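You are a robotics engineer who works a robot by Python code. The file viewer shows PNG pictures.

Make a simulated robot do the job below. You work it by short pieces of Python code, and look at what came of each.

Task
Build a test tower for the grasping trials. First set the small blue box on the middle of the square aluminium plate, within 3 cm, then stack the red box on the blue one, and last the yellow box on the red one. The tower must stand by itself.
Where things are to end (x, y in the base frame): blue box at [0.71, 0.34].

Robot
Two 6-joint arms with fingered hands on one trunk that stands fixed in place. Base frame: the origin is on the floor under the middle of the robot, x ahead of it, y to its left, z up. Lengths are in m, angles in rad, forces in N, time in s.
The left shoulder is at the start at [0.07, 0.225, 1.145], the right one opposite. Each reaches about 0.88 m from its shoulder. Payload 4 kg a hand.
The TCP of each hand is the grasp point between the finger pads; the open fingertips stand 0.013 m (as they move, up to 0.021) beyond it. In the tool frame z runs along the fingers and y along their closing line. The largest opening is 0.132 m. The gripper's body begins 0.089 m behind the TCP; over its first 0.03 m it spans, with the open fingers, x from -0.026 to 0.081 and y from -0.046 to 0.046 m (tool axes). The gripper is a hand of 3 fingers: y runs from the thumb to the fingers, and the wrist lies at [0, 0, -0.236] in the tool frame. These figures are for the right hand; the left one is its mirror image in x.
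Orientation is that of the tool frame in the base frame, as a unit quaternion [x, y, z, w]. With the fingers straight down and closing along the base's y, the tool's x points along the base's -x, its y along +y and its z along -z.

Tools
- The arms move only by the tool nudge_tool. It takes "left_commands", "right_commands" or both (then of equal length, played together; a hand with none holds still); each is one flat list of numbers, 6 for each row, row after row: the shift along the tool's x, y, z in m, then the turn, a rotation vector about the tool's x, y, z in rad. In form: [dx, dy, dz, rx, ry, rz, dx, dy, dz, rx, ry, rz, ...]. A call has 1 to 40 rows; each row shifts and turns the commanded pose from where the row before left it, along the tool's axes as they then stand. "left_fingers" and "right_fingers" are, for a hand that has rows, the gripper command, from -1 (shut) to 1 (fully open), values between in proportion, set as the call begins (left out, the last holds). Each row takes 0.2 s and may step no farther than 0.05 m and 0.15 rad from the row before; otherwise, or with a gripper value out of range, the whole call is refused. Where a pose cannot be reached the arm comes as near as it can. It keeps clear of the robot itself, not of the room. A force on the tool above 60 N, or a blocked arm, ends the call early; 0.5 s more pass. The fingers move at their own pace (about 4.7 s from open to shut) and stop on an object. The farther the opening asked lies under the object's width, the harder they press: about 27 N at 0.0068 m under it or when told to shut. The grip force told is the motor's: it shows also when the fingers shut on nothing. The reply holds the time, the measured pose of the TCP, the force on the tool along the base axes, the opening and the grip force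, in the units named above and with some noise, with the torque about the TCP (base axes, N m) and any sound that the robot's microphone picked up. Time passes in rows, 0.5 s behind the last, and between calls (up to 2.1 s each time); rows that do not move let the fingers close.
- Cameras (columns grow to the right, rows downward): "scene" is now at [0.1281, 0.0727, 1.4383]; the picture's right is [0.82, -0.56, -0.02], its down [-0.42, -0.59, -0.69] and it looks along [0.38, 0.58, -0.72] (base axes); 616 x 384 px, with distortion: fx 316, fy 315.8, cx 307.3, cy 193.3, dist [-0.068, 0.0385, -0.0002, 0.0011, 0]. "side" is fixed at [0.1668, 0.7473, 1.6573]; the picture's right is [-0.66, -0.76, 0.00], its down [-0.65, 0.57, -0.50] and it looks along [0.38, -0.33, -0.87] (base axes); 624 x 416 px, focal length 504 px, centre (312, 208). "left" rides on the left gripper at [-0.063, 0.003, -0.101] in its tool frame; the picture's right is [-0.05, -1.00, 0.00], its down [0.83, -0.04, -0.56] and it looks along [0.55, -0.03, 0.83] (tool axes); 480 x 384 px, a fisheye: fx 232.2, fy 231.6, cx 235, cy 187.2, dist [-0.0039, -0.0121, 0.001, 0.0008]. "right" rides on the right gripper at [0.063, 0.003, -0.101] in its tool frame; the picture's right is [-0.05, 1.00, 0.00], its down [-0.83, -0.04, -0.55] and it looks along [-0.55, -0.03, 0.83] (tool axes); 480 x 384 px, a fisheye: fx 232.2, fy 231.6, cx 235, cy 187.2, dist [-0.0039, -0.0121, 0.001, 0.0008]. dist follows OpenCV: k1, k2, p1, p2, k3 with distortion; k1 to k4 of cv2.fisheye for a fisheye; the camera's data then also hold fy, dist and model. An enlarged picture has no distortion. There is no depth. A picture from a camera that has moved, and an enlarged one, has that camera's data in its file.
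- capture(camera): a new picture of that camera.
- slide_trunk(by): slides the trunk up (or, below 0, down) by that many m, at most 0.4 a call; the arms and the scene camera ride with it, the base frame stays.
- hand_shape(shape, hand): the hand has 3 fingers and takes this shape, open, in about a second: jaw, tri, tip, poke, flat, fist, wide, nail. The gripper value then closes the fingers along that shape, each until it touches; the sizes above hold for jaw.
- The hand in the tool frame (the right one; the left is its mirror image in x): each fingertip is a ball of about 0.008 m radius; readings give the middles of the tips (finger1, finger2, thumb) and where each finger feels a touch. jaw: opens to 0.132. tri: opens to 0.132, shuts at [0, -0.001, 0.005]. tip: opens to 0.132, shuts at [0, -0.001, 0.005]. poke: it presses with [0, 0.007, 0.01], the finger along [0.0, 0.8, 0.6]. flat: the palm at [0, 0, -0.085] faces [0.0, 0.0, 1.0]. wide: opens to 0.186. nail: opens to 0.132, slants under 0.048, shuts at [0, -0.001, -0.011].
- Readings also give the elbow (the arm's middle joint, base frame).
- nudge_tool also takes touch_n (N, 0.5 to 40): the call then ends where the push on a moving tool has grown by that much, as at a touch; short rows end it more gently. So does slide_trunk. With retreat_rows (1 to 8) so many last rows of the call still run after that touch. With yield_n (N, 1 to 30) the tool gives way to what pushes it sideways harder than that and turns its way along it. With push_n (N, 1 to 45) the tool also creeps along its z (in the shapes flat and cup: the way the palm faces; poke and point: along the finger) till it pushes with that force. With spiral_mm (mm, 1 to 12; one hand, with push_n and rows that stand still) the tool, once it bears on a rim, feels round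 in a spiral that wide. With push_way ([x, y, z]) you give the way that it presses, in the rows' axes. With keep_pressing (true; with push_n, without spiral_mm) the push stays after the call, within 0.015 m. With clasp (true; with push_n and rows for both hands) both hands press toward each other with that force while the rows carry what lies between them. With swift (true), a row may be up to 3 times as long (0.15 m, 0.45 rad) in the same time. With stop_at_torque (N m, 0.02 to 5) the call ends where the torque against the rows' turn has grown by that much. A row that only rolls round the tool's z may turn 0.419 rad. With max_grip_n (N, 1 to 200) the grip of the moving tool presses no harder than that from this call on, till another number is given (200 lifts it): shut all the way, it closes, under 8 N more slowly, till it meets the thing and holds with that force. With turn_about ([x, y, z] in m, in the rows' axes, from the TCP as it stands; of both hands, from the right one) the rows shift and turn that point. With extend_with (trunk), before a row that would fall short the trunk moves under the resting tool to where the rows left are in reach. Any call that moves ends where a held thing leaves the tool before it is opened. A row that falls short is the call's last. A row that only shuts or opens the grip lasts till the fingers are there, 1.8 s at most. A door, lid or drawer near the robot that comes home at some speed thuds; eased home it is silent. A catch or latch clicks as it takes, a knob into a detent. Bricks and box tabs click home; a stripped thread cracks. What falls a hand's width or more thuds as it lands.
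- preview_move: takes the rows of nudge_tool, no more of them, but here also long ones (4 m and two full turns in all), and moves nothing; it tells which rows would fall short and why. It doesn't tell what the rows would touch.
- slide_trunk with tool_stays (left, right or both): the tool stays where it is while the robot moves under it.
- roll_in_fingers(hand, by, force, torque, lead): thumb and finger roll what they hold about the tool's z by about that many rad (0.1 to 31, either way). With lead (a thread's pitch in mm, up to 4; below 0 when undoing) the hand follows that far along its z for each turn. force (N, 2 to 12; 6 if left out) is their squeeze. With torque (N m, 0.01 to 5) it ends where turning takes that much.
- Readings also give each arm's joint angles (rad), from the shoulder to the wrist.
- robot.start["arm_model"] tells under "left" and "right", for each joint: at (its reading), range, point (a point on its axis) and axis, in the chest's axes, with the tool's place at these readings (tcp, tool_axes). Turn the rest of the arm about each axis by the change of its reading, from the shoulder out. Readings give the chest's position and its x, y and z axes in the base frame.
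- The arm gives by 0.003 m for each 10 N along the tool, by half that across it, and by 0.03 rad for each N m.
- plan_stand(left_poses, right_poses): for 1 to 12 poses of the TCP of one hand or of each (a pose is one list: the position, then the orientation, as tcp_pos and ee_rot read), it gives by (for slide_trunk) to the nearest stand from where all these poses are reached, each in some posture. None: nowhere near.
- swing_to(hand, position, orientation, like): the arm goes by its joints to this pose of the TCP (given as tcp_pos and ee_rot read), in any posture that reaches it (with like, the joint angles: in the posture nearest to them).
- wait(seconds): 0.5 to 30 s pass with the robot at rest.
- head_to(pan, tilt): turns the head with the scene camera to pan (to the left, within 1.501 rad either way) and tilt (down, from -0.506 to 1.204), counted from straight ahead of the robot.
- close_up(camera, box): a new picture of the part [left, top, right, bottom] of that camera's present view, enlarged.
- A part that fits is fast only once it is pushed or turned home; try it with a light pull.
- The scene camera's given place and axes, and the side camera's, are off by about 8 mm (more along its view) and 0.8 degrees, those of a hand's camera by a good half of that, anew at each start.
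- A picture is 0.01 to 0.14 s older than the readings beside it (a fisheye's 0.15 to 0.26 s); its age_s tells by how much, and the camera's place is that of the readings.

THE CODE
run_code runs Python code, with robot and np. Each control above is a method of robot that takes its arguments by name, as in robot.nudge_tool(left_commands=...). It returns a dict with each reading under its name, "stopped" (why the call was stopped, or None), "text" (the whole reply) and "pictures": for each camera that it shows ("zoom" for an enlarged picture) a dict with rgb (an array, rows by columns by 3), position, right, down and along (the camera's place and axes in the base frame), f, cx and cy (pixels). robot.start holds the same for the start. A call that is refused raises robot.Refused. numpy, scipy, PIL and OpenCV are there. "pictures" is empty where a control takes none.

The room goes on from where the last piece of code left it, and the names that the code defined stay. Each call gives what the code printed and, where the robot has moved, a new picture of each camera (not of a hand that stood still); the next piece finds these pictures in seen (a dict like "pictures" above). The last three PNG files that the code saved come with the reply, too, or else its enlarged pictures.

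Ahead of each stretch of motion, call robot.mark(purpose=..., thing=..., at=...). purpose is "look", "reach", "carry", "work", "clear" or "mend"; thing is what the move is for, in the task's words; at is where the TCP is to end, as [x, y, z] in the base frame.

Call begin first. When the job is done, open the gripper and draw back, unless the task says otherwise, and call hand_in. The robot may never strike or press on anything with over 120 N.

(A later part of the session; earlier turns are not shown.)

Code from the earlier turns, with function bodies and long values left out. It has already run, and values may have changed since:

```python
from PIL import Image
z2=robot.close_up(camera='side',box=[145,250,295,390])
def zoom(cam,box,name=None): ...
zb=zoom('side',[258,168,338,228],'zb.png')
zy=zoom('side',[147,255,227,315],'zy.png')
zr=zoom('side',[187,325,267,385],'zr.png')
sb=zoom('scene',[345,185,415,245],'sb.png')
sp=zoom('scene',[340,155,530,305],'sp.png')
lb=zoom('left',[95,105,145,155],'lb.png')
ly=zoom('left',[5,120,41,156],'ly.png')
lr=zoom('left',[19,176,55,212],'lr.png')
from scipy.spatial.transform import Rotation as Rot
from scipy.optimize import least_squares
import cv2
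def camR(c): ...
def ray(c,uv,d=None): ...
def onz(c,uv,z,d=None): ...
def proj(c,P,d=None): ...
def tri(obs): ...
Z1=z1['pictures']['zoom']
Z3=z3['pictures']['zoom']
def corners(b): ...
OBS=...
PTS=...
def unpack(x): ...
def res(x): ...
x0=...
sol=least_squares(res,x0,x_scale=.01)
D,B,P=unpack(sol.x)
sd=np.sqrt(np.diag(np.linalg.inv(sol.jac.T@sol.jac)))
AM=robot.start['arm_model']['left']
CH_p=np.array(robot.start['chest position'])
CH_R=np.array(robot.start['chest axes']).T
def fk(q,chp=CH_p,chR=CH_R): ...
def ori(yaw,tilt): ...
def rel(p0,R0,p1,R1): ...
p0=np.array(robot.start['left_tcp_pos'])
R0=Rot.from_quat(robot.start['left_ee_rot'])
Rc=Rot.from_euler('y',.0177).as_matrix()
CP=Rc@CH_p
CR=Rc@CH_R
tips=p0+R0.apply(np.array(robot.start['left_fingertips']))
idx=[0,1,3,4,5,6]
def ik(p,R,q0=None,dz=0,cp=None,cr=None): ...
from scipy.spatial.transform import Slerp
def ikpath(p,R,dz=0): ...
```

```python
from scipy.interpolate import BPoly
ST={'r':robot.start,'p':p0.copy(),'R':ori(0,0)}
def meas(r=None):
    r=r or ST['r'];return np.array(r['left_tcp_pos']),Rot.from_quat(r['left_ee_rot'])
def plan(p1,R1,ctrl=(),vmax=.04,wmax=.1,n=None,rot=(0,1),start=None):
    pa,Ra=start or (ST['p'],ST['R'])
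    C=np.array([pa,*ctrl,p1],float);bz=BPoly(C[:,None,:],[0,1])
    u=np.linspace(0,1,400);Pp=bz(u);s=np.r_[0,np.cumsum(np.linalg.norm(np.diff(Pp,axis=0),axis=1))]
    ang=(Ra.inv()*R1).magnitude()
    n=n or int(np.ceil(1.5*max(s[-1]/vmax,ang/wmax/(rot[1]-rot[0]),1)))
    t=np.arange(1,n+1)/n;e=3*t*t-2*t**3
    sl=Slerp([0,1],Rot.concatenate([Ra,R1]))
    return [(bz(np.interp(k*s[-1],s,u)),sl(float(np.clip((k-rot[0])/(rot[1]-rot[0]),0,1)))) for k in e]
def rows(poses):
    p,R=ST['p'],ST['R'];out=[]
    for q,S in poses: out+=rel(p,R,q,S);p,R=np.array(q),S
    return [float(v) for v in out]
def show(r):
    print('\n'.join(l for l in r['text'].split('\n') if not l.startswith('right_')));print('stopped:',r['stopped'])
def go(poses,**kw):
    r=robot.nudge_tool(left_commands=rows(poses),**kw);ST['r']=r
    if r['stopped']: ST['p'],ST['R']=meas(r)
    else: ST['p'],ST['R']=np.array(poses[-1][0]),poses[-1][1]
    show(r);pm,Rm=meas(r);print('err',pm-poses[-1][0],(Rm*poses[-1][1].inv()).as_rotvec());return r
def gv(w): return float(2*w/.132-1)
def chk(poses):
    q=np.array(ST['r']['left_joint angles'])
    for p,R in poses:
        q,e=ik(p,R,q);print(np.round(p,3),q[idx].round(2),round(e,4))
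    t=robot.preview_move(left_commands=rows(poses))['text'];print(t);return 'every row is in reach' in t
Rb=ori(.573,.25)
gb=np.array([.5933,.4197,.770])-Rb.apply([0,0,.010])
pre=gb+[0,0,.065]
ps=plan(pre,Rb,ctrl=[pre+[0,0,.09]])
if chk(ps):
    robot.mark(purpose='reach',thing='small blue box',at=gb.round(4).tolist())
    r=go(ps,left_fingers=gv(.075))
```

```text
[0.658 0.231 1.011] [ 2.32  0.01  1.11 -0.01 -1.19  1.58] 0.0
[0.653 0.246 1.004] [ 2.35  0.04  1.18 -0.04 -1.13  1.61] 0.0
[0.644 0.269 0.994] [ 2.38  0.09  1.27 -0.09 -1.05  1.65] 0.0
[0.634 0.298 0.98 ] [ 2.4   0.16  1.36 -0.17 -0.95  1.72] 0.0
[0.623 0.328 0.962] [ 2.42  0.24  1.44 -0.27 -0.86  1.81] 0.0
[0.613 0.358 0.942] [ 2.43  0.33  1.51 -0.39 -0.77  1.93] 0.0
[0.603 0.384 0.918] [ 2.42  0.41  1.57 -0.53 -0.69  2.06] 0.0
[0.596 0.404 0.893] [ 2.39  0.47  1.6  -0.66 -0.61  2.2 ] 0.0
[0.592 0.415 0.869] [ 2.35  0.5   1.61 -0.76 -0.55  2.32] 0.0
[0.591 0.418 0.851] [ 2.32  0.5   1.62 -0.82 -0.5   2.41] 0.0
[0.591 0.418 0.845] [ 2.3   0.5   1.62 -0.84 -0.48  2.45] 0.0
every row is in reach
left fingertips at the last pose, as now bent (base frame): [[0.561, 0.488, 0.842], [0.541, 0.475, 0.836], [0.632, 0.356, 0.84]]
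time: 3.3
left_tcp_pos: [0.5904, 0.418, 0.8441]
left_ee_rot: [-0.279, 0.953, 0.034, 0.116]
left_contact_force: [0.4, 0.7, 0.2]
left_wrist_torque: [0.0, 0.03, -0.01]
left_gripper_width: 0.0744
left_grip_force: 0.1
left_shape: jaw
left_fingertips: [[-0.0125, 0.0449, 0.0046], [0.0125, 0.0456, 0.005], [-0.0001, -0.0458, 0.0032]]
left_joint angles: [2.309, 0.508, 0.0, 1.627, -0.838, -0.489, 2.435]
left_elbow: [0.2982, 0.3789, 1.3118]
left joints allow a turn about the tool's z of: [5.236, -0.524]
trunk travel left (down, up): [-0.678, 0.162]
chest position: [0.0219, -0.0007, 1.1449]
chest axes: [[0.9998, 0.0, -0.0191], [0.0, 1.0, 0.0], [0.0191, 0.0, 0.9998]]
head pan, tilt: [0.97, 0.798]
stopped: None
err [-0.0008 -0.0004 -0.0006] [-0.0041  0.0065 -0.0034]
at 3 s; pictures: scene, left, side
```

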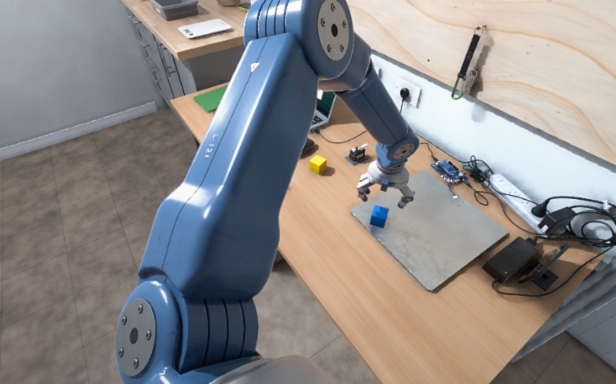

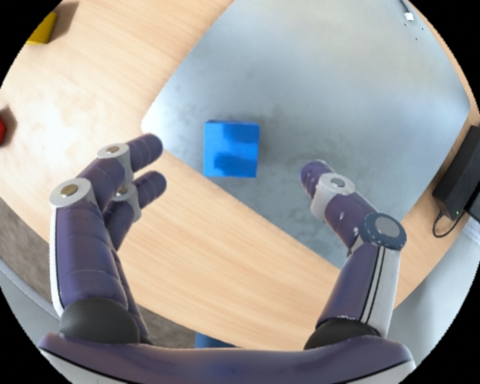

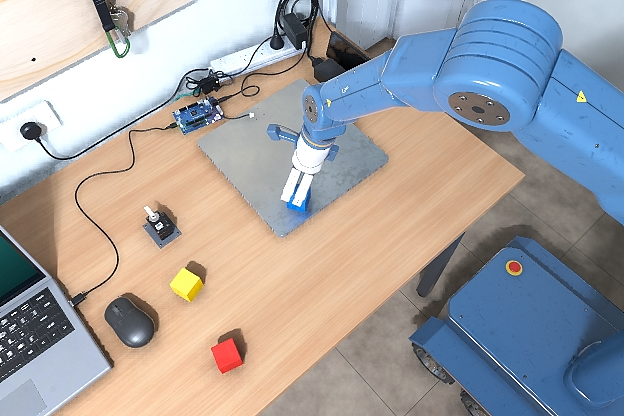

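```python
lb2=zoom('left',[185,105,275,195],'lb2.png')
print(proj(lb2,corners(B['b']),D['left']))
sy=zoom('scene',[290,140,346,190],'sy.png')
print(proj(sy,corners(B['y']),D['scene']))
lf2=zoom('left',[120,60,350,290])
pm,Rm=meas();tips=pm+Rm.apply(np.array(r['left_fingertips']))
im=cv2.resize(lf2['rgb'],None,fx=2,fy=2,interpolation=cv2.INTER_CUBIC)
def sphere_outline(c,X,rad,d=None):
    v=X-c['position'];v/=np.linalg.norm(v);a=np.cross(v,[0,0,1.]);a/=np.linalg.norm(a);b=np.cross(v,a)
    t=np.linspace(0,2*np.pi,40)[:,None]
    return proj(c,X+rad*(np.cos(t)*a+np.sin(t)*b),d)
for X in tips:
    for u in sphere_outline(lf2,X,.008,D['left']): cv2.circle(im,tuple((u*2).round().astype(int).tolist()),1,(0,255,0),-1)
Image.fromarray(im).save('lf2.png')
```

```text
left [185, 105, 275, 195] {'f': 1167.3, 'cx': 267.1, 'cy': 439.9} (480, 480, 3)
[[116.4725 105.1045]
 [398.2764 120.749 ]
 [374.0524 388.2201]
 [113.7526 375.7828]
 [140.9741  87.4852]
 [370.396  100.3462]
 [352.1375 322.6684]
 [137.1732 311.9985]]
scene [290, 140, 346, 190] {'f': 2421.7, 'cx': 225.9, 'cy': 409.8} (385, 616, 3)
[[300.3761 113.7214]
 [376.5885 149.7295]
 [321.0835 200.0073]
 [244.1815 162.3909]
 [299.5121 183.92  ]
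 [373.6265 220.0831]
 [319.6088 270.4358]
 [244.8429 232.7042]]
left [120, 60, 350, 290] {'f': 389.6, 'cx': 239.8, 'cy': 270.4} (480, 480, 3)
at 3 s; pictures: lb2.png, sy.png, lf2.png
```

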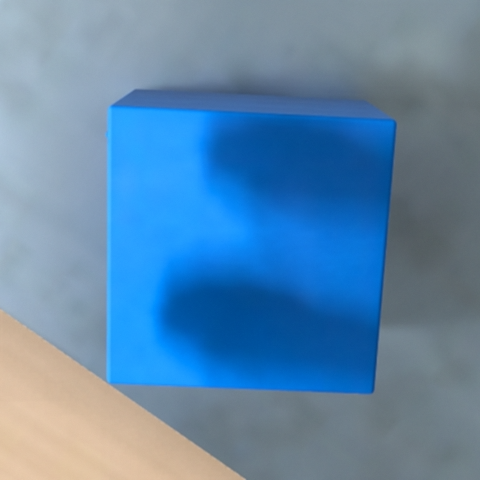

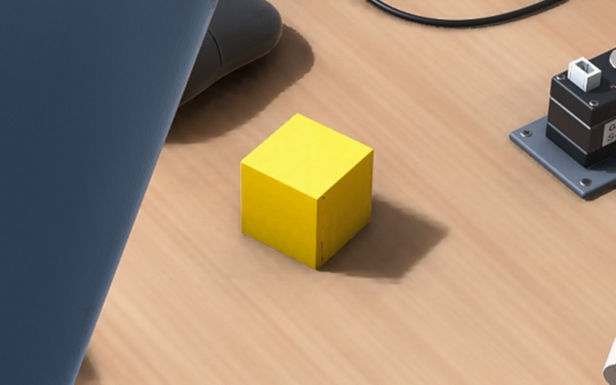

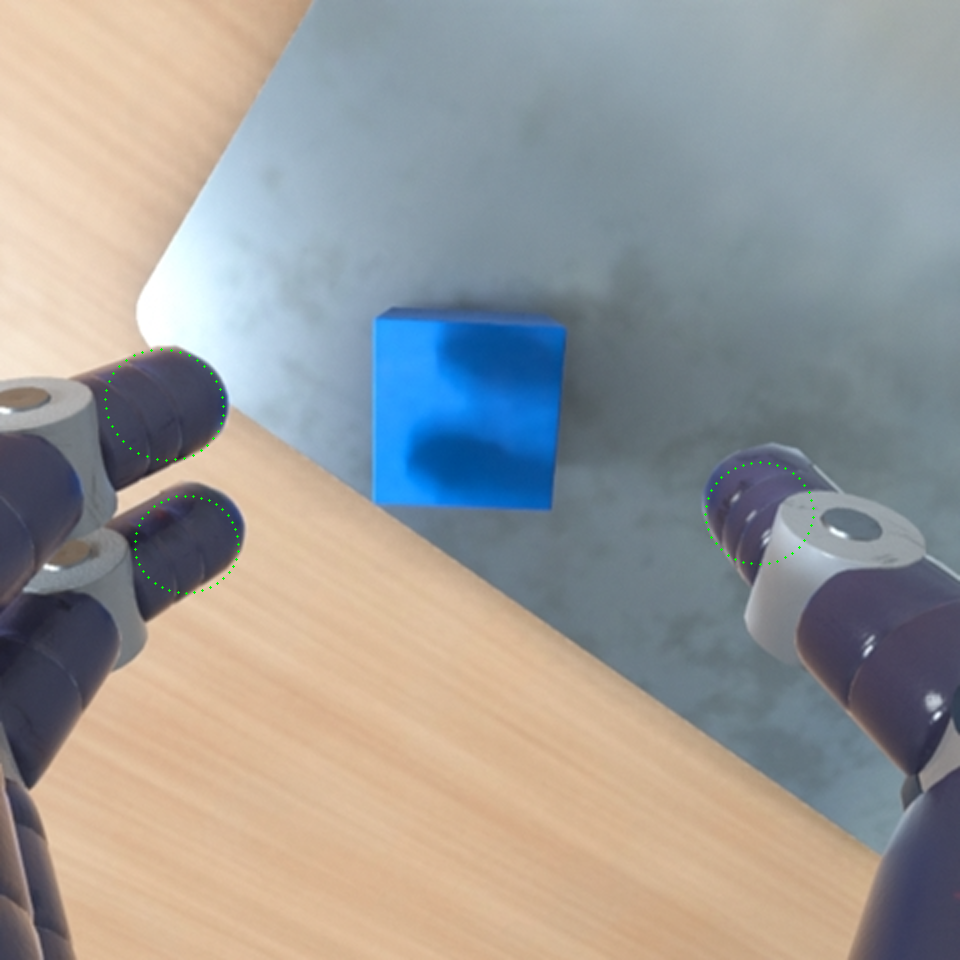

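```python
OBS+=[('left',lb2,'b',{0:(109,106),1:(396,119),2:(374,393),3:(108,383),4:(135,89),5:(367,101)}),
('scene',sy,'y',{0:(297,113),1:(373,149),2:(318,199),3:(240,162),7:(242,232),6:(317,269),5:(371,219)})]
sol=least_squares(res,sol.x,x_scale=.01);D,B,P=unpack(sol.x)
print(sol.cost,len(sol.fun));print(D);print(B);print('plate centre',(P[1]+P[2])/2)
sd=np.sqrt(np.diag(np.linalg.inv(sol.jac.T@sol.jac)));print(sd[18:38])
```

```text
20.52462955168038 171
{'side': array([-0.0035, -0.0015,  0.0038, -0.0045,  0.0018,  0.0002]), 'scene': array([-0.0024,  0.0004,  0.0016, -0.001 ,  0.0043, -0.0009]), 'left': array([ 0.0009,  0.0031,  0.0045, -0.0041,  0.0038, -0.0061])}
{'b': array([0.5904, 0.4185, 0.7499, 0.5798, 0.0395, 0.0395, 0.0396]), 'y': array([0.5859, 0.6975, 0.74  , 0.3163, 0.0396, 0.0396, 0.0394]), 'r': array([ 0.4299,  0.7184,  0.74  , -0.2606,  0.0394,  0.0394,  0.0392])}
plate centre [0.7051 0.3413 0.7499]
[0.0029 0.0026 0.0012 0.0014 0.0039 0.0002 0.0003 0.0004 0.0016 0.002  0.0052 0.0003 0.0003 0.0003 0.0015 0.0019 0.0055 0.0003 0.0003 0.0004]
at 3 s; pictures: none, as the robot has not moved
```

```python
Rb=ori(.578,.25)
gb=np.array([.5914,.419,.772])-Rb.apply([0,0,.0045])
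robot.mark(purpose='reach',thing='small blue box',at=gb.round(4).tolist())
r=go(plan(gb,Rb,n=6),left_fingers=gv(.062))
if not r['stopped']:
    r=go([(gb,Rb)],left_fingers=-1,max_grip_n=12)
```

```text
time: 4.9
left_tcp_pos: [0.5888, 0.4179, 0.7749]
left_ee_rot: [-0.283, 0.951, 0.034, 0.117]
left_contact_force: [0.4, -0.4, 0.0]
left_wrist_torque: [-0.02, 0.0, -0.01]
left_gripper_width: 0.0616
left_grip_force: 0.0
left_shape: jaw
left_fingertips: [[-0.0115, 0.0388, 0.0047], [0.012, 0.0391, 0.0049], [0.0001, -0.0398, 0.0029]]
left_joint angles: [2.122, 0.473, 0.0, 1.559, -0.841, -0.36, 2.48]
left_elbow: [0.3289, 0.3753, 1.2692]
left joints allow a turn about the tool's z of: [5.411, -0.524]
trunk travel left (down, up): [-0.678, 0.162]
chest position: [0.022, -0.0007, 1.1449]
chest axes: [[0.9998, 0.0, -0.0192], [0.0, 1.0, 0.0], [0.0192, 0.0, 0.9998]]
head pan, tilt: [0.97, 0.798]
stopped: None
err [-0.0017 -0.0005 -0.0015] [-0.0044  0.0039  0.0003]
time: 6.8
left_tcp_pos: [0.589, 0.418, 0.7749]
left_ee_rot: [-0.283, 0.951, 0.034, 0.117]
left_contact_force: [-0.1, 0.0, 0.2]
left_mean force: [0.0, 0.04, 0.17]
left_wrist_torque: [0.01, -0.05, 0.0]
left_gripper_width: 0.0357
left_grip_force: 12.1
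left_shape: jaw
left_fingertips: [[-0.0124, 0.0258, 0.0055], [0.0119, 0.0256, 0.0056], [0.0001, -0.026, 0.0039]]
left_touch: [[-0.0111, 0.0218, 0.0049], [0.0122, 0.0209, 0.0056], [0.0007, -0.0196, 0.0042]]
left_joint angles: [2.122, 0.473, 0.0, 1.559, -0.84, -0.36, 2.478]
left_elbow: [0.3289, 0.3753, 1.2692]
left joints allow a turn about the tool's z of: [5.411, -0.524]
trunk travel left (down, up): [-0.678, 0.162]
chest position: [0.022, -0.0006, 1.1448]
chest axes: [[0.9998, 0.0, -0.0192], [0.0, 1.0, 0.0], [0.0192, 0.0, 0.9998]]
head pan, tilt: [0.97, 0.798]
stopped: None
err [-0.0015 -0.0004 -0.0015] [-0.0044  0.0039  0.0003]
at 7 s; pictures: scene, left, side
```

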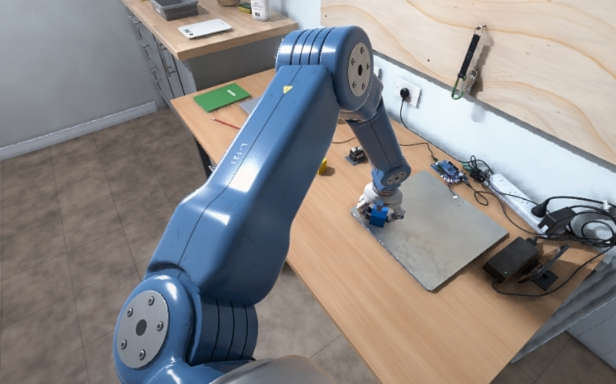

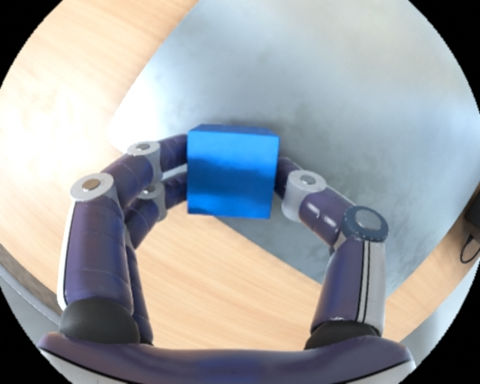

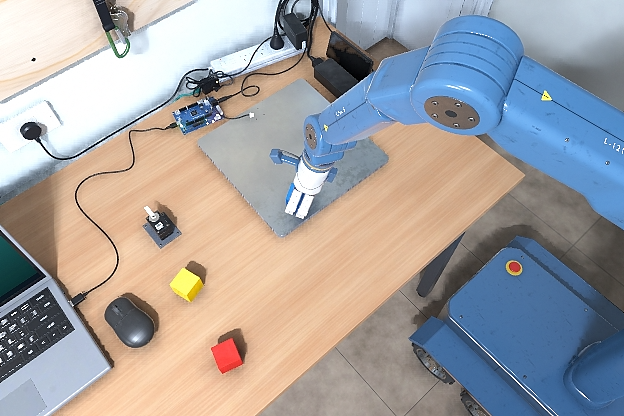

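```python
lb3=zoom('left',[165,105,301,241],'lb3.png');pose_b_grip=meas()
Rp=ori(.1,.25)
pb=np.array([.710,.341,.772])-Rp.apply([0,0,.0045])
ps=plan(pb+[0,0,.008],Rp,ctrl=[gb+[0,0,.06],pb+[0,0,.06]],n=10,rot=(.1,.9))
if chk(ps):
    robot.mark(purpose='carry',thing='small blue box',at=pb.round(4).tolist())
    r=go(ps)
    if not r['stopped']:
        r=go([(pb+[0,0,.008-.002*i],Rp) for i in range(1,7)],touch_n=2)
lb4=zoom('left',[165,105,301,241],'lb4.png')
sb4=zoom('scene',[395,175,475,250],'sb4.png')
```

```text
left [165, 105, 301, 241] {'f': 759.6, 'cx': 247.2, 'cy': 292.9} (480, 480, 3)
[0.591 0.418 0.781] [ 2.13  0.47  1.56 -0.85 -0.36  2.49] 0.0
[0.595 0.416 0.794] [ 2.16  0.46  1.56 -0.82 -0.39  2.46] 0.0
[0.607 0.408 0.809] [ 2.18  0.44  1.54 -0.72 -0.41  2.32] 0.0
[0.626 0.395 0.818] [ 2.17  0.39  1.48 -0.57 -0.43  2.13] 0.0
[0.648 0.381 0.822] [ 2.13  0.34  1.4  -0.41 -0.47  1.94] 0.0
[0.67  0.366 0.821] [ 2.08  0.29  1.3  -0.27 -0.5   1.76] 0.0
[0.69  0.353 0.814] [ 2.01  0.26  1.19 -0.16 -0.54  1.62] 0.0
[0.704 0.344 0.802] [ 1.94  0.23  1.1  -0.09 -0.57  1.52] 0.0
[0.709 0.341 0.789] [ 1.9   0.22  1.05 -0.07 -0.58  1.51] 0.0
[0.709 0.341 0.784] [ 1.89  0.22  1.04 -0.06 -0.57  1.5 ] 0.0
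every row is in reach
left fingertips at the last pose, as now bent (base frame): [[0.718, 0.368, 0.782], [0.695, 0.366, 0.776], [0.712, 0.315, 0.78]]
time: 9.1
left_tcp_pos: [0.7088, 0.341, 0.7844]
left_ee_rot: [-0.048, 0.991, 0.005, 0.126]
left_contact_force: [-0.3, 0.3, 0.2]
left_wrist_torque: [-0.03, -0.02, 0.0]
left_gripper_width: 0.0357
left_grip_force: 11.9
left_shape: jaw
left_fingertips: [[-0.0124, 0.0258, 0.0055], [0.0119, 0.0256, 0.0056], [0.0001, -0.026, 0.0039]]
left_touch: [[-0.0105, 0.0209, 0.0052], [0.0126, 0.0203, 0.0049], [0.0003, -0.0201, 0.0034]]
left_joint angles: [1.894, 0.222, 0.0, 1.054, -0.065, -0.565, 1.499]
left_elbow: [0.3783, 0.298, 1.2176]
left joints allow a turn about the tool's z of: [4.363, -1.396]
trunk travel left (down, up): [-0.678, 0.162]
chest position: [0.0222, -0.0006, 1.1449]
chest axes: [[0.9998, 0.0, -0.0194], [0.0, 1.0, -0.0001], [0.0194, 0.0001, 0.9998]]
head pan, tilt: [0.97, 0.798]
stopped: None
err [-0.0001  0.0001  0.    ] [-0.0019 -0.003  -0.0035]
time: 11.0
left_tcp_pos: [0.7086, 0.3414, 0.7754]
left_ee_rot: [-0.05, 0.991, 0.006, 0.125]
left_contact_force: [-0.6, -0.2, -0.6]
left_wrist_torque: [-0.02, 0.0, 0.0]
left_gripper_width: 0.0358
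left_grip_force: 12.1
left_shape: jaw
left_fingertips: [[-0.0124, 0.0258, 0.0055], [0.0119, 0.0256, 0.0056], [0.0001, -0.026, 0.0039]]
left_touch: [[-0.0116, 0.0206, 0.0045], [0.0128, 0.0204, 0.004], [0.0005, -0.0199, 0.0039]]
left_joint angles: [1.871, 0.22, 0.0, 1.038, -0.056, -0.559, 1.494]
left_elbow: [0.381, 0.2981, 1.2106]
left joints allow a turn about the tool's z of: [4.363, -1.396]
trunk travel left (down, up): [-0.678, 0.162]
chest position: [0.022, -0.0008, 1.1448]
chest axes: [[0.9998, 0.0, -0.0192], [0.0, 1.0, 0.0001], [0.0192, -0.0001, 0.9998]]
head pan, tilt: [0.97, 0.798]
stopped in row 6 (left hand): the force on the tool changed by as much as was asked; the commanded pose now lies on the row's line, as far along as the tool got
stopped: stopped in row 6 (left hand): the force on the tool changed by as much as was asked; the commanded pose now lies on the row's line, as far along as the tool got
err [-0.0003  0.0005  0.003 ] [-0.0005 -0.001   0.0007]
left [165, 105, 301, 241] {'f': 759.6, 'cx': 247.2, 'cy': 292.9} (480, 480, 3)
scene [395, 175, 475, 250] {'f': 1594.1, 'cx': -344.3, 'cy': 93.5} (385, 616, 3)
at 11 s; pictures: scene, left, side, lb3.png, lb4.png, sb4.png
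```

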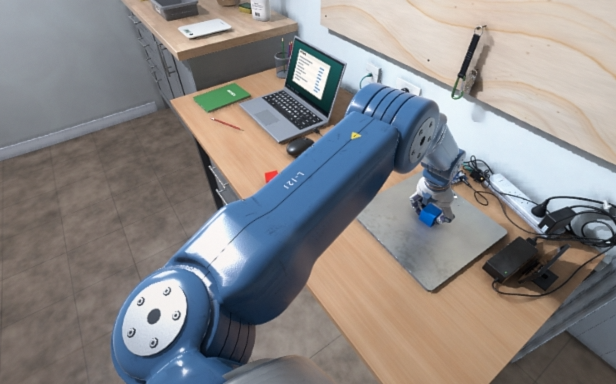

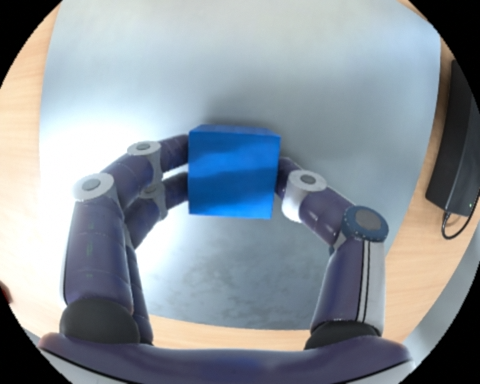

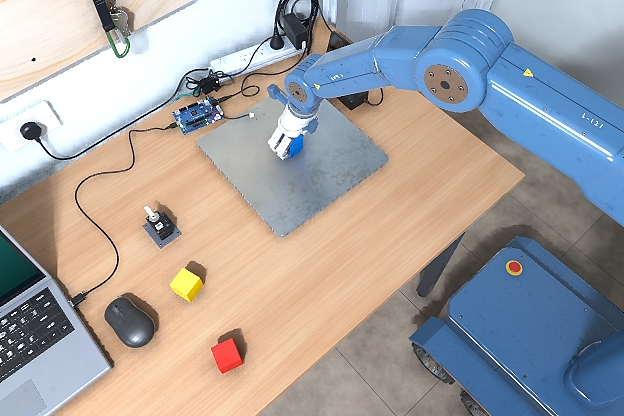

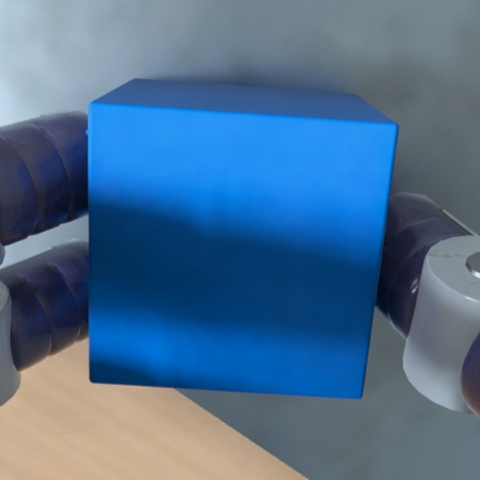

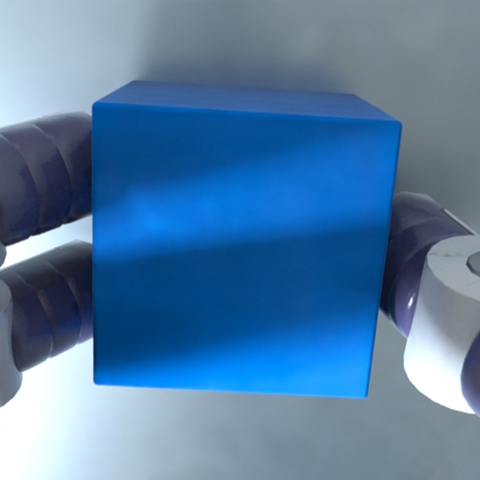

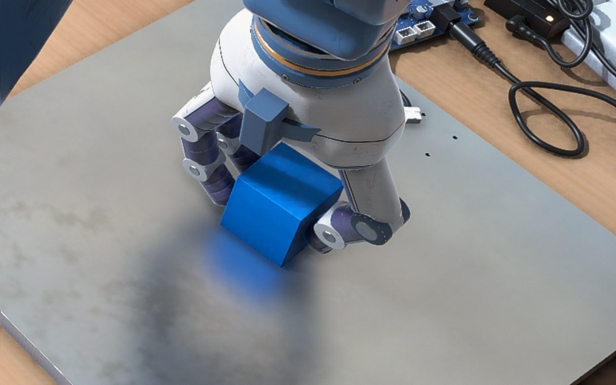

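```python
pose_b_place=meas()
pc,Rcur=ST['p'].copy(),ST['R']
Rr=ori(-.261,.25)
gr=np.array([.431,.719,.762])-Rr.apply([0,0,.0045])
pre=gr+[0,0,.065]
ps=plan(pre,Rr,ctrl=[pc+[0,0,.10],pc+[0,0,.14],pre+[0,0,.07]],vmax=.045,rot=(.12,1))
if chk(ps):
    robot.mark(purpose='clear',thing='small blue box',at=pc.round(4).tolist())
    r=go([(pc,Rcur)],left_fingers=gv(.075))
    if not r['stopped'] and r['left_gripper_width']>.06:
        lb5=zoom('left',[165,105,301,241],'lb5.png');pose_b_rel=meas()
        robot.mark(purpose='reach',thing='red box',at=gr.round(4).tolist())
        r=go(ps)
        lr2=zoom('left',[185,105,275,195],'lr2.png')
        zb2=zoom('side',[255,118,335,178],'zb2.png')
```

```text
[0.709 0.341 0.78 ] [ 1.87  0.22  1.03 -0.06 -0.57  1.5 ] 0.0
[0.709 0.342 0.792] [ 1.91  0.22  1.06 -0.07 -0.58  1.51] 0.0
[0.708 0.343 0.812] [ 1.96  0.23  1.09 -0.09 -0.6   1.52] 0.0
[0.703 0.35  0.837] [ 2.03  0.25  1.14 -0.12 -0.61  1.52] 0.0
[0.69  0.367 0.859] [ 2.11  0.3   1.21 -0.17 -0.62  1.49] 0.0
[0.67  0.393 0.874] [ 2.18  0.39  1.29 -0.24 -0.62  1.46] 0.0
[0.648 0.424 0.883] [ 2.26  0.49  1.35 -0.34 -0.62  1.42] 0.0
[0.623 0.457 0.888] [ 2.32  0.61  1.4  -0.46 -0.63  1.39] 0.0
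[0.598 0.492 0.89 ] [ 2.39  0.74  1.43 -0.6  -0.67  1.36] 0.0
[0.572 0.527 0.89 ] [ 2.46  0.88  1.43 -0.73 -0.72  1.32] 0.0
[0.546 0.562 0.888] [ 2.54  1.02  1.42 -0.85 -0.8   1.26] 0.0
[0.521 0.595 0.884] [ 2.62  1.16  1.38 -0.97 -0.88  1.19] 0.0
[0.498 0.626 0.879] [ 2.71  1.29  1.33 -1.07 -0.98  1.1 ] 0.0
[0.477 0.655 0.873] [ 2.81  1.41  1.26 -1.17 -1.07  1.01] 0.0
[0.459 0.679 0.865] [ 2.91  1.51  1.19 -1.26 -1.16  0.92] 0.0
[0.445 0.699 0.856] [ 2.98  1.58  1.12 -1.33 -1.21  0.84] 0.0
[0.435 0.713 0.846] [ 3.07  1.66  1.06 -1.42 -1.27  0.77] 0.0
[0.43  0.719 0.836] [ 3.13  1.71  1.02 -1.48 -1.3   0.73] 0.0
[0.43  0.719 0.831] [ 3.14  1.72  1.01 -1.51 -1.31  0.73] 0.0
every row is in reach
left fingertips at the last pose, as now bent (base frame): [[0.448, 0.741, 0.829], [0.426, 0.747, 0.823], [0.423, 0.694, 0.827]]
time: 12.1
left_tcp_pos: [0.7088, 0.3415, 0.7754]
left_ee_rot: [-0.05, 0.991, 0.006, 0.125]
left_contact_force: [0.0, 0.8, 0.9]
left_mean force: [-0.06, -0.09, 0.15]
left_wrist_torque: [-0.02, 0.02, 0.0]
left_gripper_width: 0.0742
left_grip_force: 0.1
left_shape: jaw
left_fingertips: [[-0.0122, 0.0446, 0.0051], [0.0126, 0.0458, 0.0051], [0.0013, -0.0457, 0.0046]]
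left_joint angles: [1.871, 0.22, 0.0, 1.038, -0.056, -0.557, 1.494]
left_elbow: [0.381, 0.2981, 1.2106]
left joints allow a turn about the tool's z of: [4.363, -1.396]
trunk travel left (down, up): [-0.678, 0.162]
chest position: [0.0221, -0.0007, 1.1449]
chest axes: [[0.9998, 0.0, -0.0193], [0.0, 1.0, 0.0], [0.0193, 0.0, 0.9998]]
head pan, tilt: [0.97, 0.798]
stopped: None
err [0.0002 0.0001 0.    ] [0. 0. 0.]
left [165, 105, 301, 241] {'f': 759.6, 'cx': 247.2, 'cy': 292.9} (480, 480, 3)
time: 16.5
left_tcp_pos: [0.4301, 0.7204, 0.8293]
left_ee_rot: [0.131, 0.984, -0.025, 0.118]
left_contact_force: [0.0, -0.1, -0.8]
left_wrist_torque: [0.03, -0.01, 0.02]
left_gripper_width: 0.0748
left_grip_force: 0.0
left_shape: jaw
left_fingertips: [[-0.0122, 0.0446, 0.0051], [0.0126, 0.0458, 0.0051], [0.0013, -0.0457, 0.0046]]
left_joint angles: [2.498, 1.363, 0.0, 0.976, -0.777, -1.016, 0.545]
left_elbow: [0.1347, 0.5415, 1.1809]
left joints allow a turn about the tool's z of: [3.491, -2.443]
trunk travel left (down, up): [-0.678, 0.162]
chest position: [0.0218, -0.0005, 1.1448]
chest axes: [[0.9998, 0.0, -0.019], [0.0, 1.0, -0.0001], [0.019, 0.0002, 0.9998]]
head pan, tilt: [0.97, 0.798]
stopped: None
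err [ 0.0002  0.0011 -0.0021] [-0.0153  0.0133 -0.006 ]
left [185, 105, 275, 195] {'f': 1167.3, 'cx': 267.1, 'cy': 439.9} (480, 480, 3)
side [255, 118, 335, 178] {'f': 3495.5, 'cx': 429.9, 'cy': 624.0} (416, 624, 3)
at 17 s; pictures: scene, left, side, lb5.png, lr2.png, zb2.png
```

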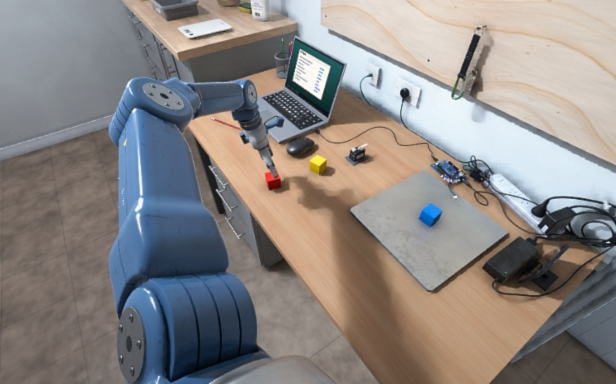

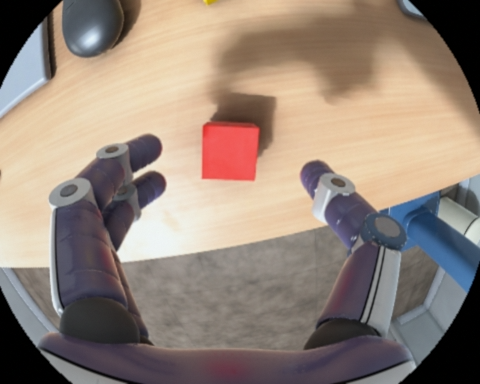

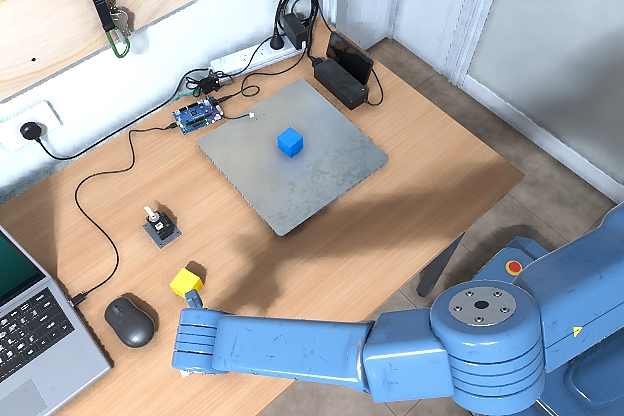

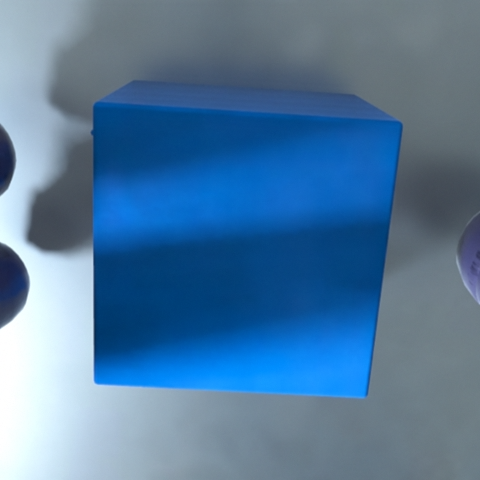

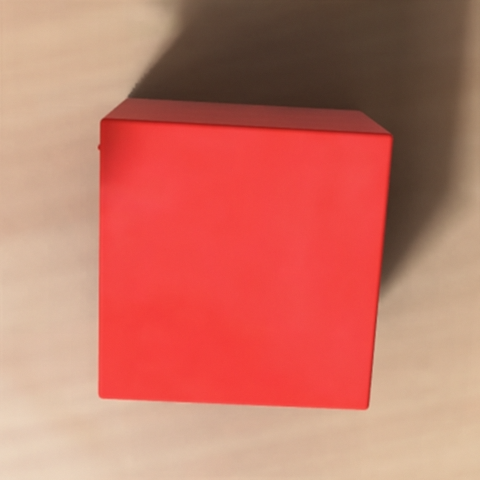

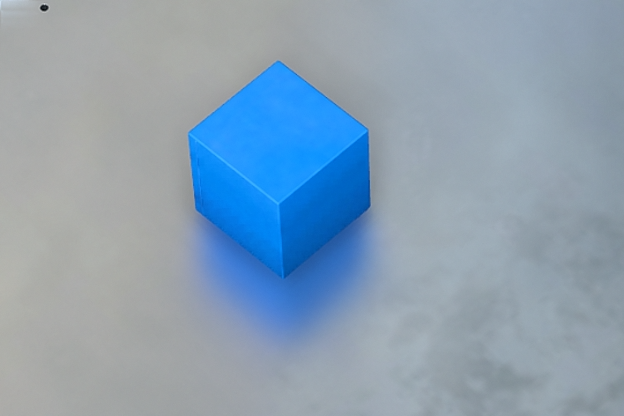

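```python
OBS+=[('left',lr2,'r',{0:(100,118),1:(393,133),2:(369,409),3:(98,398),4:(128,98),5:(363,111)}),
('left',lb5,'b2',{0:(93,102),1:(403,121),2:(368,398),3:(94,384),4:(134,80),5:(355,94)}),
('side',zb2,'b2',{0:(188,132),1:(279,60),2:(369,128),3:(280,203),4:(196,208),7:(284,279),6:(370,205)})]
_unp=unpack
def unpack(x):
    D,B,P=_unp(x[:-3]);B['b2']=B['b'].copy();B['b2'][[0,1,3]]=x[-3:];return D,B,P
sol=least_squares(res,np.r_[sol.x,.71,.341,.1],x_scale=.01);D,B,P=unpack(sol.x)
print(sol.cost,len(sol.fun));print(D);print(B);print('plate centre',(P[1]+P[2])/2)
def fitbox(c,o,b0,d,full=False):
    def f(x):
        b=b0.copy();b[:4]=x[:4];C=corners(b)
        if full:
            m=C.mean(0);C=m+Rot.from_rotvec([x[4],x[5],0]).apply(C-m)
        return np.concatenate([proj(c,C[i],d)[0]-uv for i,uv in o.items()])
    s=least_squares(f,np.r_[b0[:4],[0,0] if full else []],x_scale=.01);return s.x,np.abs(s.fun).max()
print(fitbox(lr2,OBS[-3][3],B['r'],D['left']))
print(fitbox(lb5,OBS[-2][3],B['b2'],D['left']))
print(lr2['position'],meas()[0]+meas()[1].apply([-.063,.003,-.101]))
```

```text
31.261109140971925 209
{'side': array([-0.0038, -0.0013,  0.0008, -0.0031,  0.0017,  0.0017]), 'scene': array([-0.003 ,  0.0001, -0.001 , -0.0009,  0.0061, -0.0006]), 'left': array([ 0.0021,  0.0028,  0.0019, -0.0038,  0.0045, -0.0044])}
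{'b': array([0.5919, 0.4179, 0.7497, 0.5785, 0.0397, 0.0396, 0.0397]), 'y': array([0.5878, 0.6979, 0.7397, 0.3152, 0.0397, 0.0397, 0.0396]), 'r': array([ 0.4312,  0.719 ,  0.7397, -0.2651,  0.0396,  0.0396,  0.0394]), 'b2': array([0.7115, 0.3397, 0.7497, 0.0932, 0.0397, 0.0396, 0.0397])}
plate centre [0.7071 0.3402 0.7497]
(array([ 0.4312,  0.719 ,  0.7399, -0.2666]), np.float64(2.807438387288812))
(array([0.7113, 0.3397, 0.7491, 0.0929]), np.float64(1.394314369106496))
[0.4682 0.7149 0.9429] [0.4672 0.7155 0.9423]
at 17 s; pictures: none, as the robot has not moved
```

```python
Rr=ori(-.264,.25)
gr=np.array([.4312,.7192,.762])-Rr.apply([0,0,.0045])
robot.mark(purpose='reach',thing='red box',at=gr.round(4).tolist())
r=go(plan(gr,Rr,n=6),left_fingers=gv(.062))
if not r['stopped'] and np.linalg.norm(meas()[0]-gr)<.005:
    r=go([(gr,Rr)],left_fingers=-1,max_grip_n=12)
lr3=zoom('left',[165,105,301,241],'lr3.png');pose_r_grip=meas()
```

```text
time: 18.3
left_tcp_pos: [0.4295, 0.7196, 0.7653]
left_ee_rot: [0.133, 0.983, -0.023, 0.122]
left_contact_force: [-0.4, 0.1, 0.2]
left_wrist_torque: [-0.04, 0.03, 0.0]
left_gripper_width: 0.0621
left_grip_force: 0.1
left_shape: jaw
left_fingertips: [[-0.0119, 0.0387, 0.0048], [0.0121, 0.0385, 0.0051], [0.0, -0.0401, 0.0037]]
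left_joint angles: [2.039, 1.215, 0.0, 0.885, -0.23, -0.846, 0.271]
left_elbow: [0.1822, 0.5269, 1.1688]
left joints allow a turn about the tool's z of: [3.142, -2.793]
trunk travel left (down, up): [-0.678, 0.162]
chest position: [0.0218, -0.0006, 1.1448]
chest axes: [[0.9998, 0.0, -0.019], [0.0, 1.0, -0.0001], [0.019, 0.0001, 0.9998]]
head pan, tilt: [0.97, 0.798]
stopped: None
err [-0.0006  0.0001 -0.0011] [-0.012   0.0046 -0.0066]
time: 20.1
left_tcp_pos: [0.4294, 0.7197, 0.7653]
left_ee_rot: [0.132, 0.984, -0.022, 0.121]
left_contact_force: [0.9, -0.3, 0.5]
left_mean force: [-0.13, 0.03, 0.2]
left_wrist_torque: [-0.02, 0.02, 0.01]
left_gripper_width: 0.0361
left_grip_force: 11.8
left_shape: jaw
left_fingertips: [[-0.0118, 0.0263, 0.0048], [0.0111, 0.0258, 0.0057], [0.0002, -0.0259, 0.0041]]
left_touch: [[-0.0119, 0.02, 0.0055], [0.0117, 0.0204, 0.0051], [0.0005, -0.0201, 0.0037]]
left_joint angles: [2.039, 1.216, 0.0, 0.885, -0.232, -0.846, 0.272]
left_elbow: [0.1848, 0.5292, 1.17]
left joints allow a turn about the tool's z of: [3.142, -2.793]
trunk travel left (down, up): [-0.678, 0.162]
chest position: [0.0219, -0.0006, 1.1448]
chest axes: [[0.9998, 0.0, -0.0192], [0.0, 1.0, -0.0001], [0.0192, 0.0001, 0.9998]]
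head pan, tilt: [0.97, 0.798]
stopped: None
err [-0.0007  0.0002 -0.0011] [-0.01    0.0066 -0.0041]
left [165, 105, 301, 241] {'f': 759.6, 'cx': 247.2, 'cy': 292.9} (480, 480, 3)
at 20 s; pictures: scene, left, side, lr3.png
```

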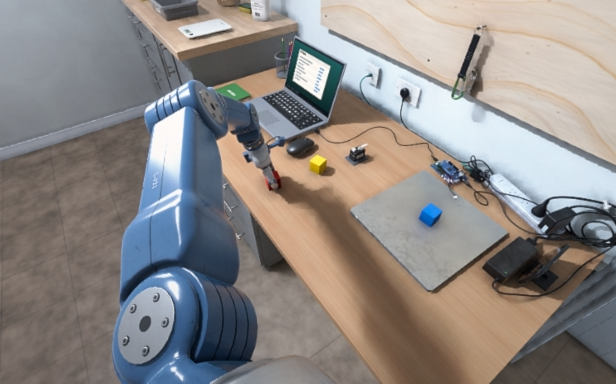

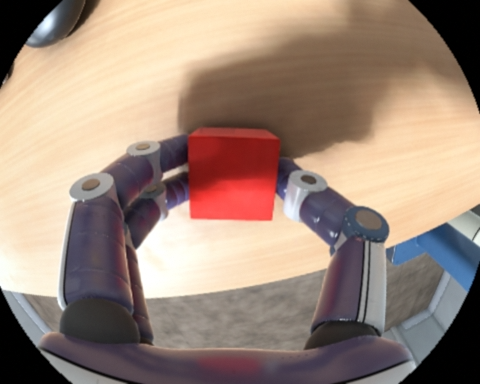

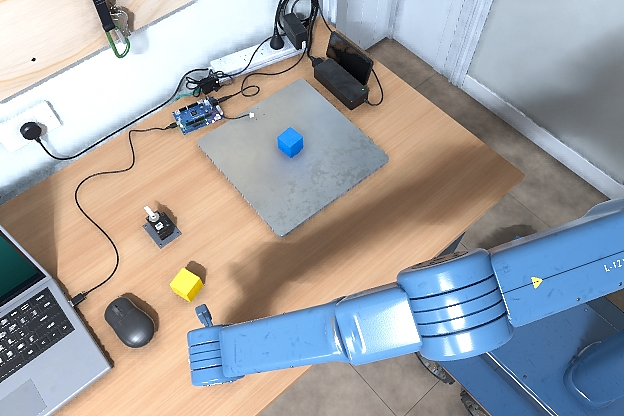

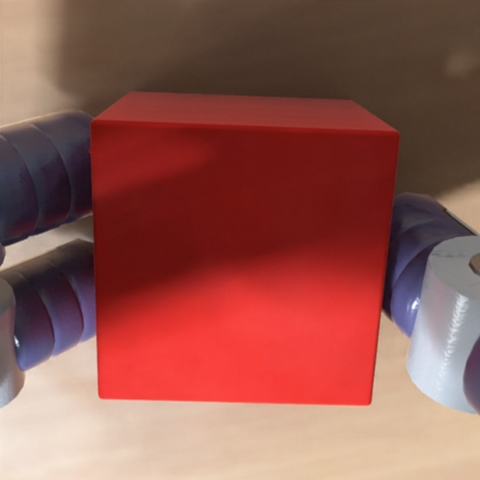

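```python
xr,e=fitbox(lr3,{0:(91,120),1:(400,130),2:(371,405),3:(99,399),4:(130,92),5:(351,100)},B['r'],D['left']);print(xr,e)
def place_pose(grip,xobj,xt):
    dR=Rot.from_euler('z',xt[3]-xobj[3]);return xt[:3]+dR.apply(grip[0]-xobj[:3]),dR*grip[1]
xt=np.array([.7113,.3397,.7491+.04,.093])
pr,Rpr=place_pose(pose_r_grip,xr,xt);print(pr)
pc=ST['p']
ps=plan(pr+[0,0,.012],Rpr,ctrl=[pc+[0,0,.12],pr+[0,0,.10],pr+[0,0,.06]],vmax=.043,rot=(.05,.92))
if 'every row is in reach' in robot.preview_move(left_commands=rows(ps))['text']:
    print(np.array([p for p,_ in ps]))
    robot.mark(purpose='carry',thing='red box',at=pr.round(4).tolist())
    r=go(ps)
lr4=zoom('left',[165,105,301,241],'lr4.png')
sr4=zoom('scene',[400,180,465,235],'sr4.png')
zr4=zoom('side',[255,110,335,170],'zr4.png')
```

```text
[ 0.4304  0.7172  0.7397 -0.2504] 1.7014320387422686
[0.7095 0.3417 0.8147]
[[0.4303 0.7193 0.7707]
 [0.4321 0.7168 0.7826]
 [0.4383 0.7084 0.7988]
 [0.4498 0.6929 0.8153]
 [0.4657 0.6714 0.8305]
 [0.4849 0.6455 0.8438]
 [0.5066 0.6161 0.8551]
 [0.53   0.5844 0.8646]
 [0.5546 0.5512 0.8722]
 [0.5796 0.5173 0.8778]
 [0.6045 0.4837 0.8815]
 [0.6286 0.4511 0.883 ]
 [0.6513 0.4203 0.8823]
 [0.672  0.3924 0.8788]
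 [0.6898 0.3684 0.8718]
 [0.703  0.3505 0.8597]
 [0.7087 0.3427 0.8432]
 [0.7095 0.3418 0.831 ]
 [0.7095 0.3417 0.8267]]
time: 24.3
left_tcp_pos: [0.7089, 0.3411, 0.8253]
left_ee_rot: [-0.037, 0.992, -0.002, 0.121]
left_contact_force: [0.1, 0.0, -0.3]
left_wrist_torque: [0.02, 0.01, 0.0]
left_gripper_width: 0.0361
left_grip_force: 12.3
left_shape: jaw
left_fingertips: [[-0.0118, 0.0263, 0.0048], [0.0111, 0.0258, 0.0057], [0.0002, -0.0259, 0.0041]]
left_touch: [[-0.0114, 0.0194, 0.0049], [0.0116, 0.0209, 0.0048], [0.0001, -0.0209, 0.0043]]
left_joint angles: [1.988, 0.232, 0.0, 1.093, -0.07, -0.632, 1.471]
left_elbow: [0.3647, 0.3, 1.2436]
left joints allow a turn about the tool's z of: [4.363, -1.571]
trunk travel left (down, up): [-0.678, 0.162]
chest position: [0.0221, -0.0007, 1.1449]
chest axes: [[0.9998, 0.0, -0.0193], [0.0, 1.0, 0.0], [0.0193, 0.0, 0.9998]]
head pan, tilt: [0.97, 0.798]
stopped: None
err [-0.0006 -0.0006 -0.0014] [-0.0019  0.0038 -0.0024]
left [165, 105, 301, 241] {'f': 759.6, 'cx': 247.2, 'cy': 292.9} (480, 480, 3)
scene [400, 180, 465, 235] {'f': 2178.9, 'cx': -564.4, 'cy': 92.7} (385, 616, 3)
side [255, 110, 335, 170] {'f': 3495.5, 'cx': 429.9, 'cy': 679.5} (416, 624, 3)
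at 24 s; pictures: scene, left, side, lr4.png, sr4.png, zr4.png
```

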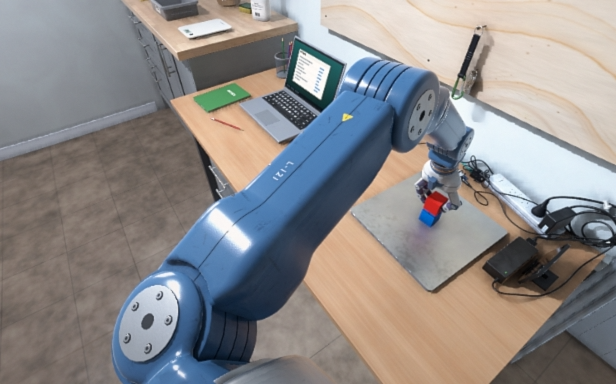

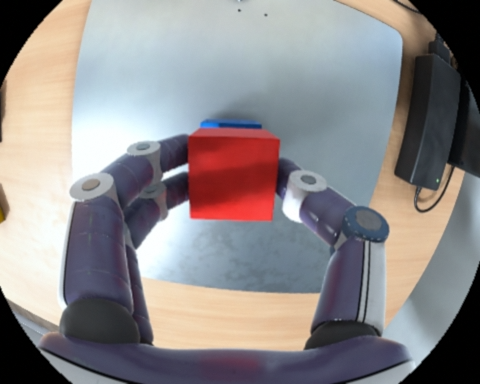

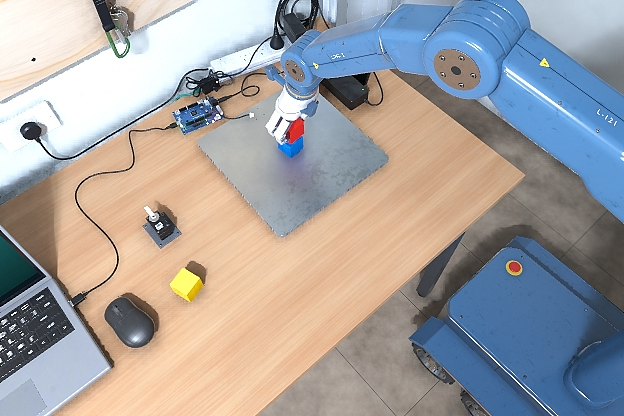

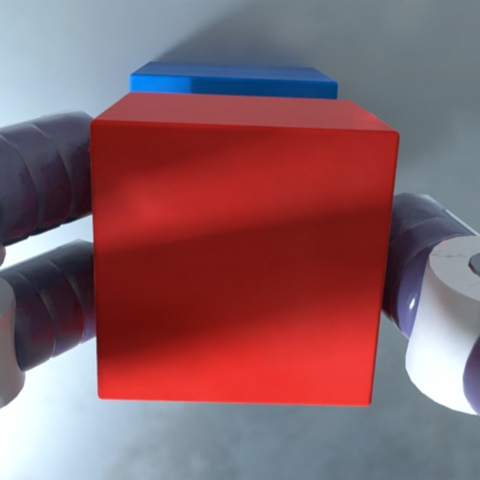

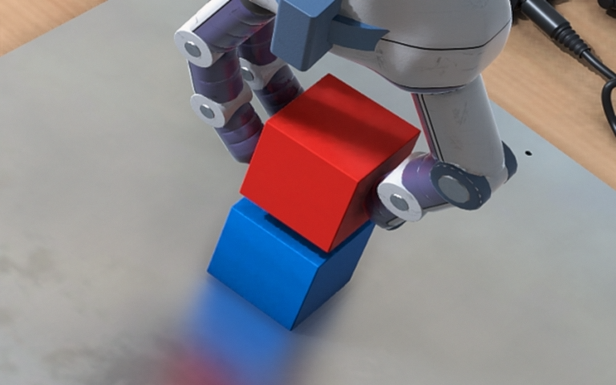

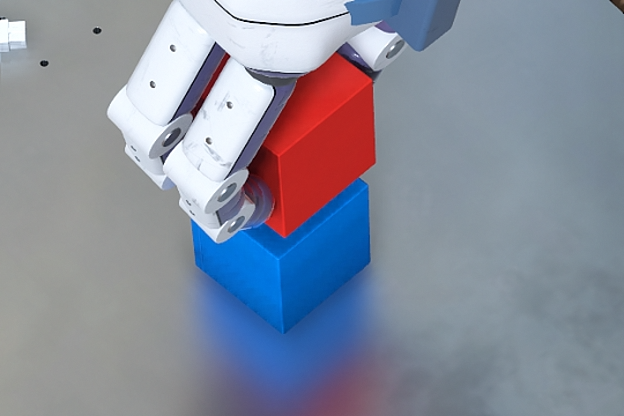

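```python
def fitmulti(views,b0):
    def f(x):
        b=b0.copy();b[:4]=x;C=corners(b)
        return np.concatenate([proj(c,C[i],D[k])[0]-uv for k,c,o in views for i,uv in o.items()])
    s=least_squares(f,b0[:4],x_scale=.01);return s.x,np.abs(s.fun).max()
xb_,e1=fitmulti([('left',lr4,{0:(130,73),1:(337,83),4:(151,61),5:(316,69)}),('scene',sr4,{3:(233,206),2:(322,262),7:(207,271),6:(292,330)}),('side',zr4,{3:(279,257),2:(368,184),7:(284,334),6:(370,261),4:(196,264)})],B['b2'])
xr_,e2=fitmulti([('left',lr4,{0:(91,120),1:(400,130),2:(371,406),3:(99,399),4:(130,92),5:(351,100)}),('scene',sr4,{0:(329,73),1:(421,129),2:(358,181),3:(266,123),7:(240,194),6:(330,253)}),('side',zr4,{3:(279,156),2:(373,80),7:(285,238),6:(376,163)})],B['b2']+[0,0,.05,0,0,0,0])
print(xb_,e1,xr_,e2);d=xb_-xr_;print(d)
assert np.abs(d[:2]).max()<.005
pc=ST['p'].copy();Rn=Rot.from_euler('z',d[3])*ST['R']
dxy=np.r_[d[:2],0]
ps=[(pc+dxy*min(1,i/2)+[0,0,-.002*i],Rn) for i in range(1,8)]
r=go(ps,touch_n=2)
sr5=zoom('scene',[400,180,465,235],'sr5.png')
zr5=zoom('side',[255,110,335,170],'zr5.png')
```

```text
[0.7117 0.3396 0.7499 0.081 ] 5.576159504086718 [0.71   0.3382 0.7999 0.0897] 4.030629574605086
[ 0.0017  0.0014 -0.05   -0.0088]
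time: 26.4
left_tcp_pos: [0.7103, 0.3429, 0.8165]
left_ee_rot: [-0.031, 0.992, -0.003, 0.12]
left_contact_force: [0.8, 0.0, -1.8]
left_wrist_torque: [-0.02, 0.01, 0.02]
left_gripper_width: 0.0362
left_grip_force: 12.0
left_shape: jaw
left_fingertips: [[-0.0118, 0.0263, 0.0048], [0.0111, 0.0258, 0.0057], [0.0002, -0.0259, 0.0041]]
left_touch: [[-0.012, 0.0205, 0.0053], [0.0108, 0.0199, 0.0054], [0.0001, -0.0201, 0.0041]]
left_joint angles: [1.955, 0.234, 0.0, 1.063, -0.051, -0.63, 1.443]
left_elbow: [0.3712, 0.3002, 1.234]
left joints allow a turn about the tool's z of: [4.363, -1.571]
trunk travel left (down, up): [-0.678, 0.162]
chest position: [0.022, -0.0007, 1.1448]
chest axes: [[0.9998, 0.0, -0.0192], [0.0, 1.0, 0.0001], [0.0192, -0.0001, 0.9998]]
head pan, tilt: [0.97, 0.798]
stopped in row 7 (left hand): the force on the tool changed by as much as was asked; the commanded pose now lies on the row's line, as far along as the tool got
stopped: stopped in row 7 (left hand): the force on the tool changed by as much as was asked; the commanded pose now lies on the row's line, as far along as the tool got
err [-0.0009 -0.0002  0.0038] [-0.0024  0.0057 -0.0058]
scene [400, 180, 465, 235] {'f': 2178.9, 'cx': -564.4, 'cy': 92.7} (385, 616, 3)
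side [255, 110, 335, 170] {'f': 3495.5, 'cx': 429.9, 'cy': 679.5} (416, 624, 3)
at 26 s; pictures: scene, left, side, sr5.png, zr5.png
```

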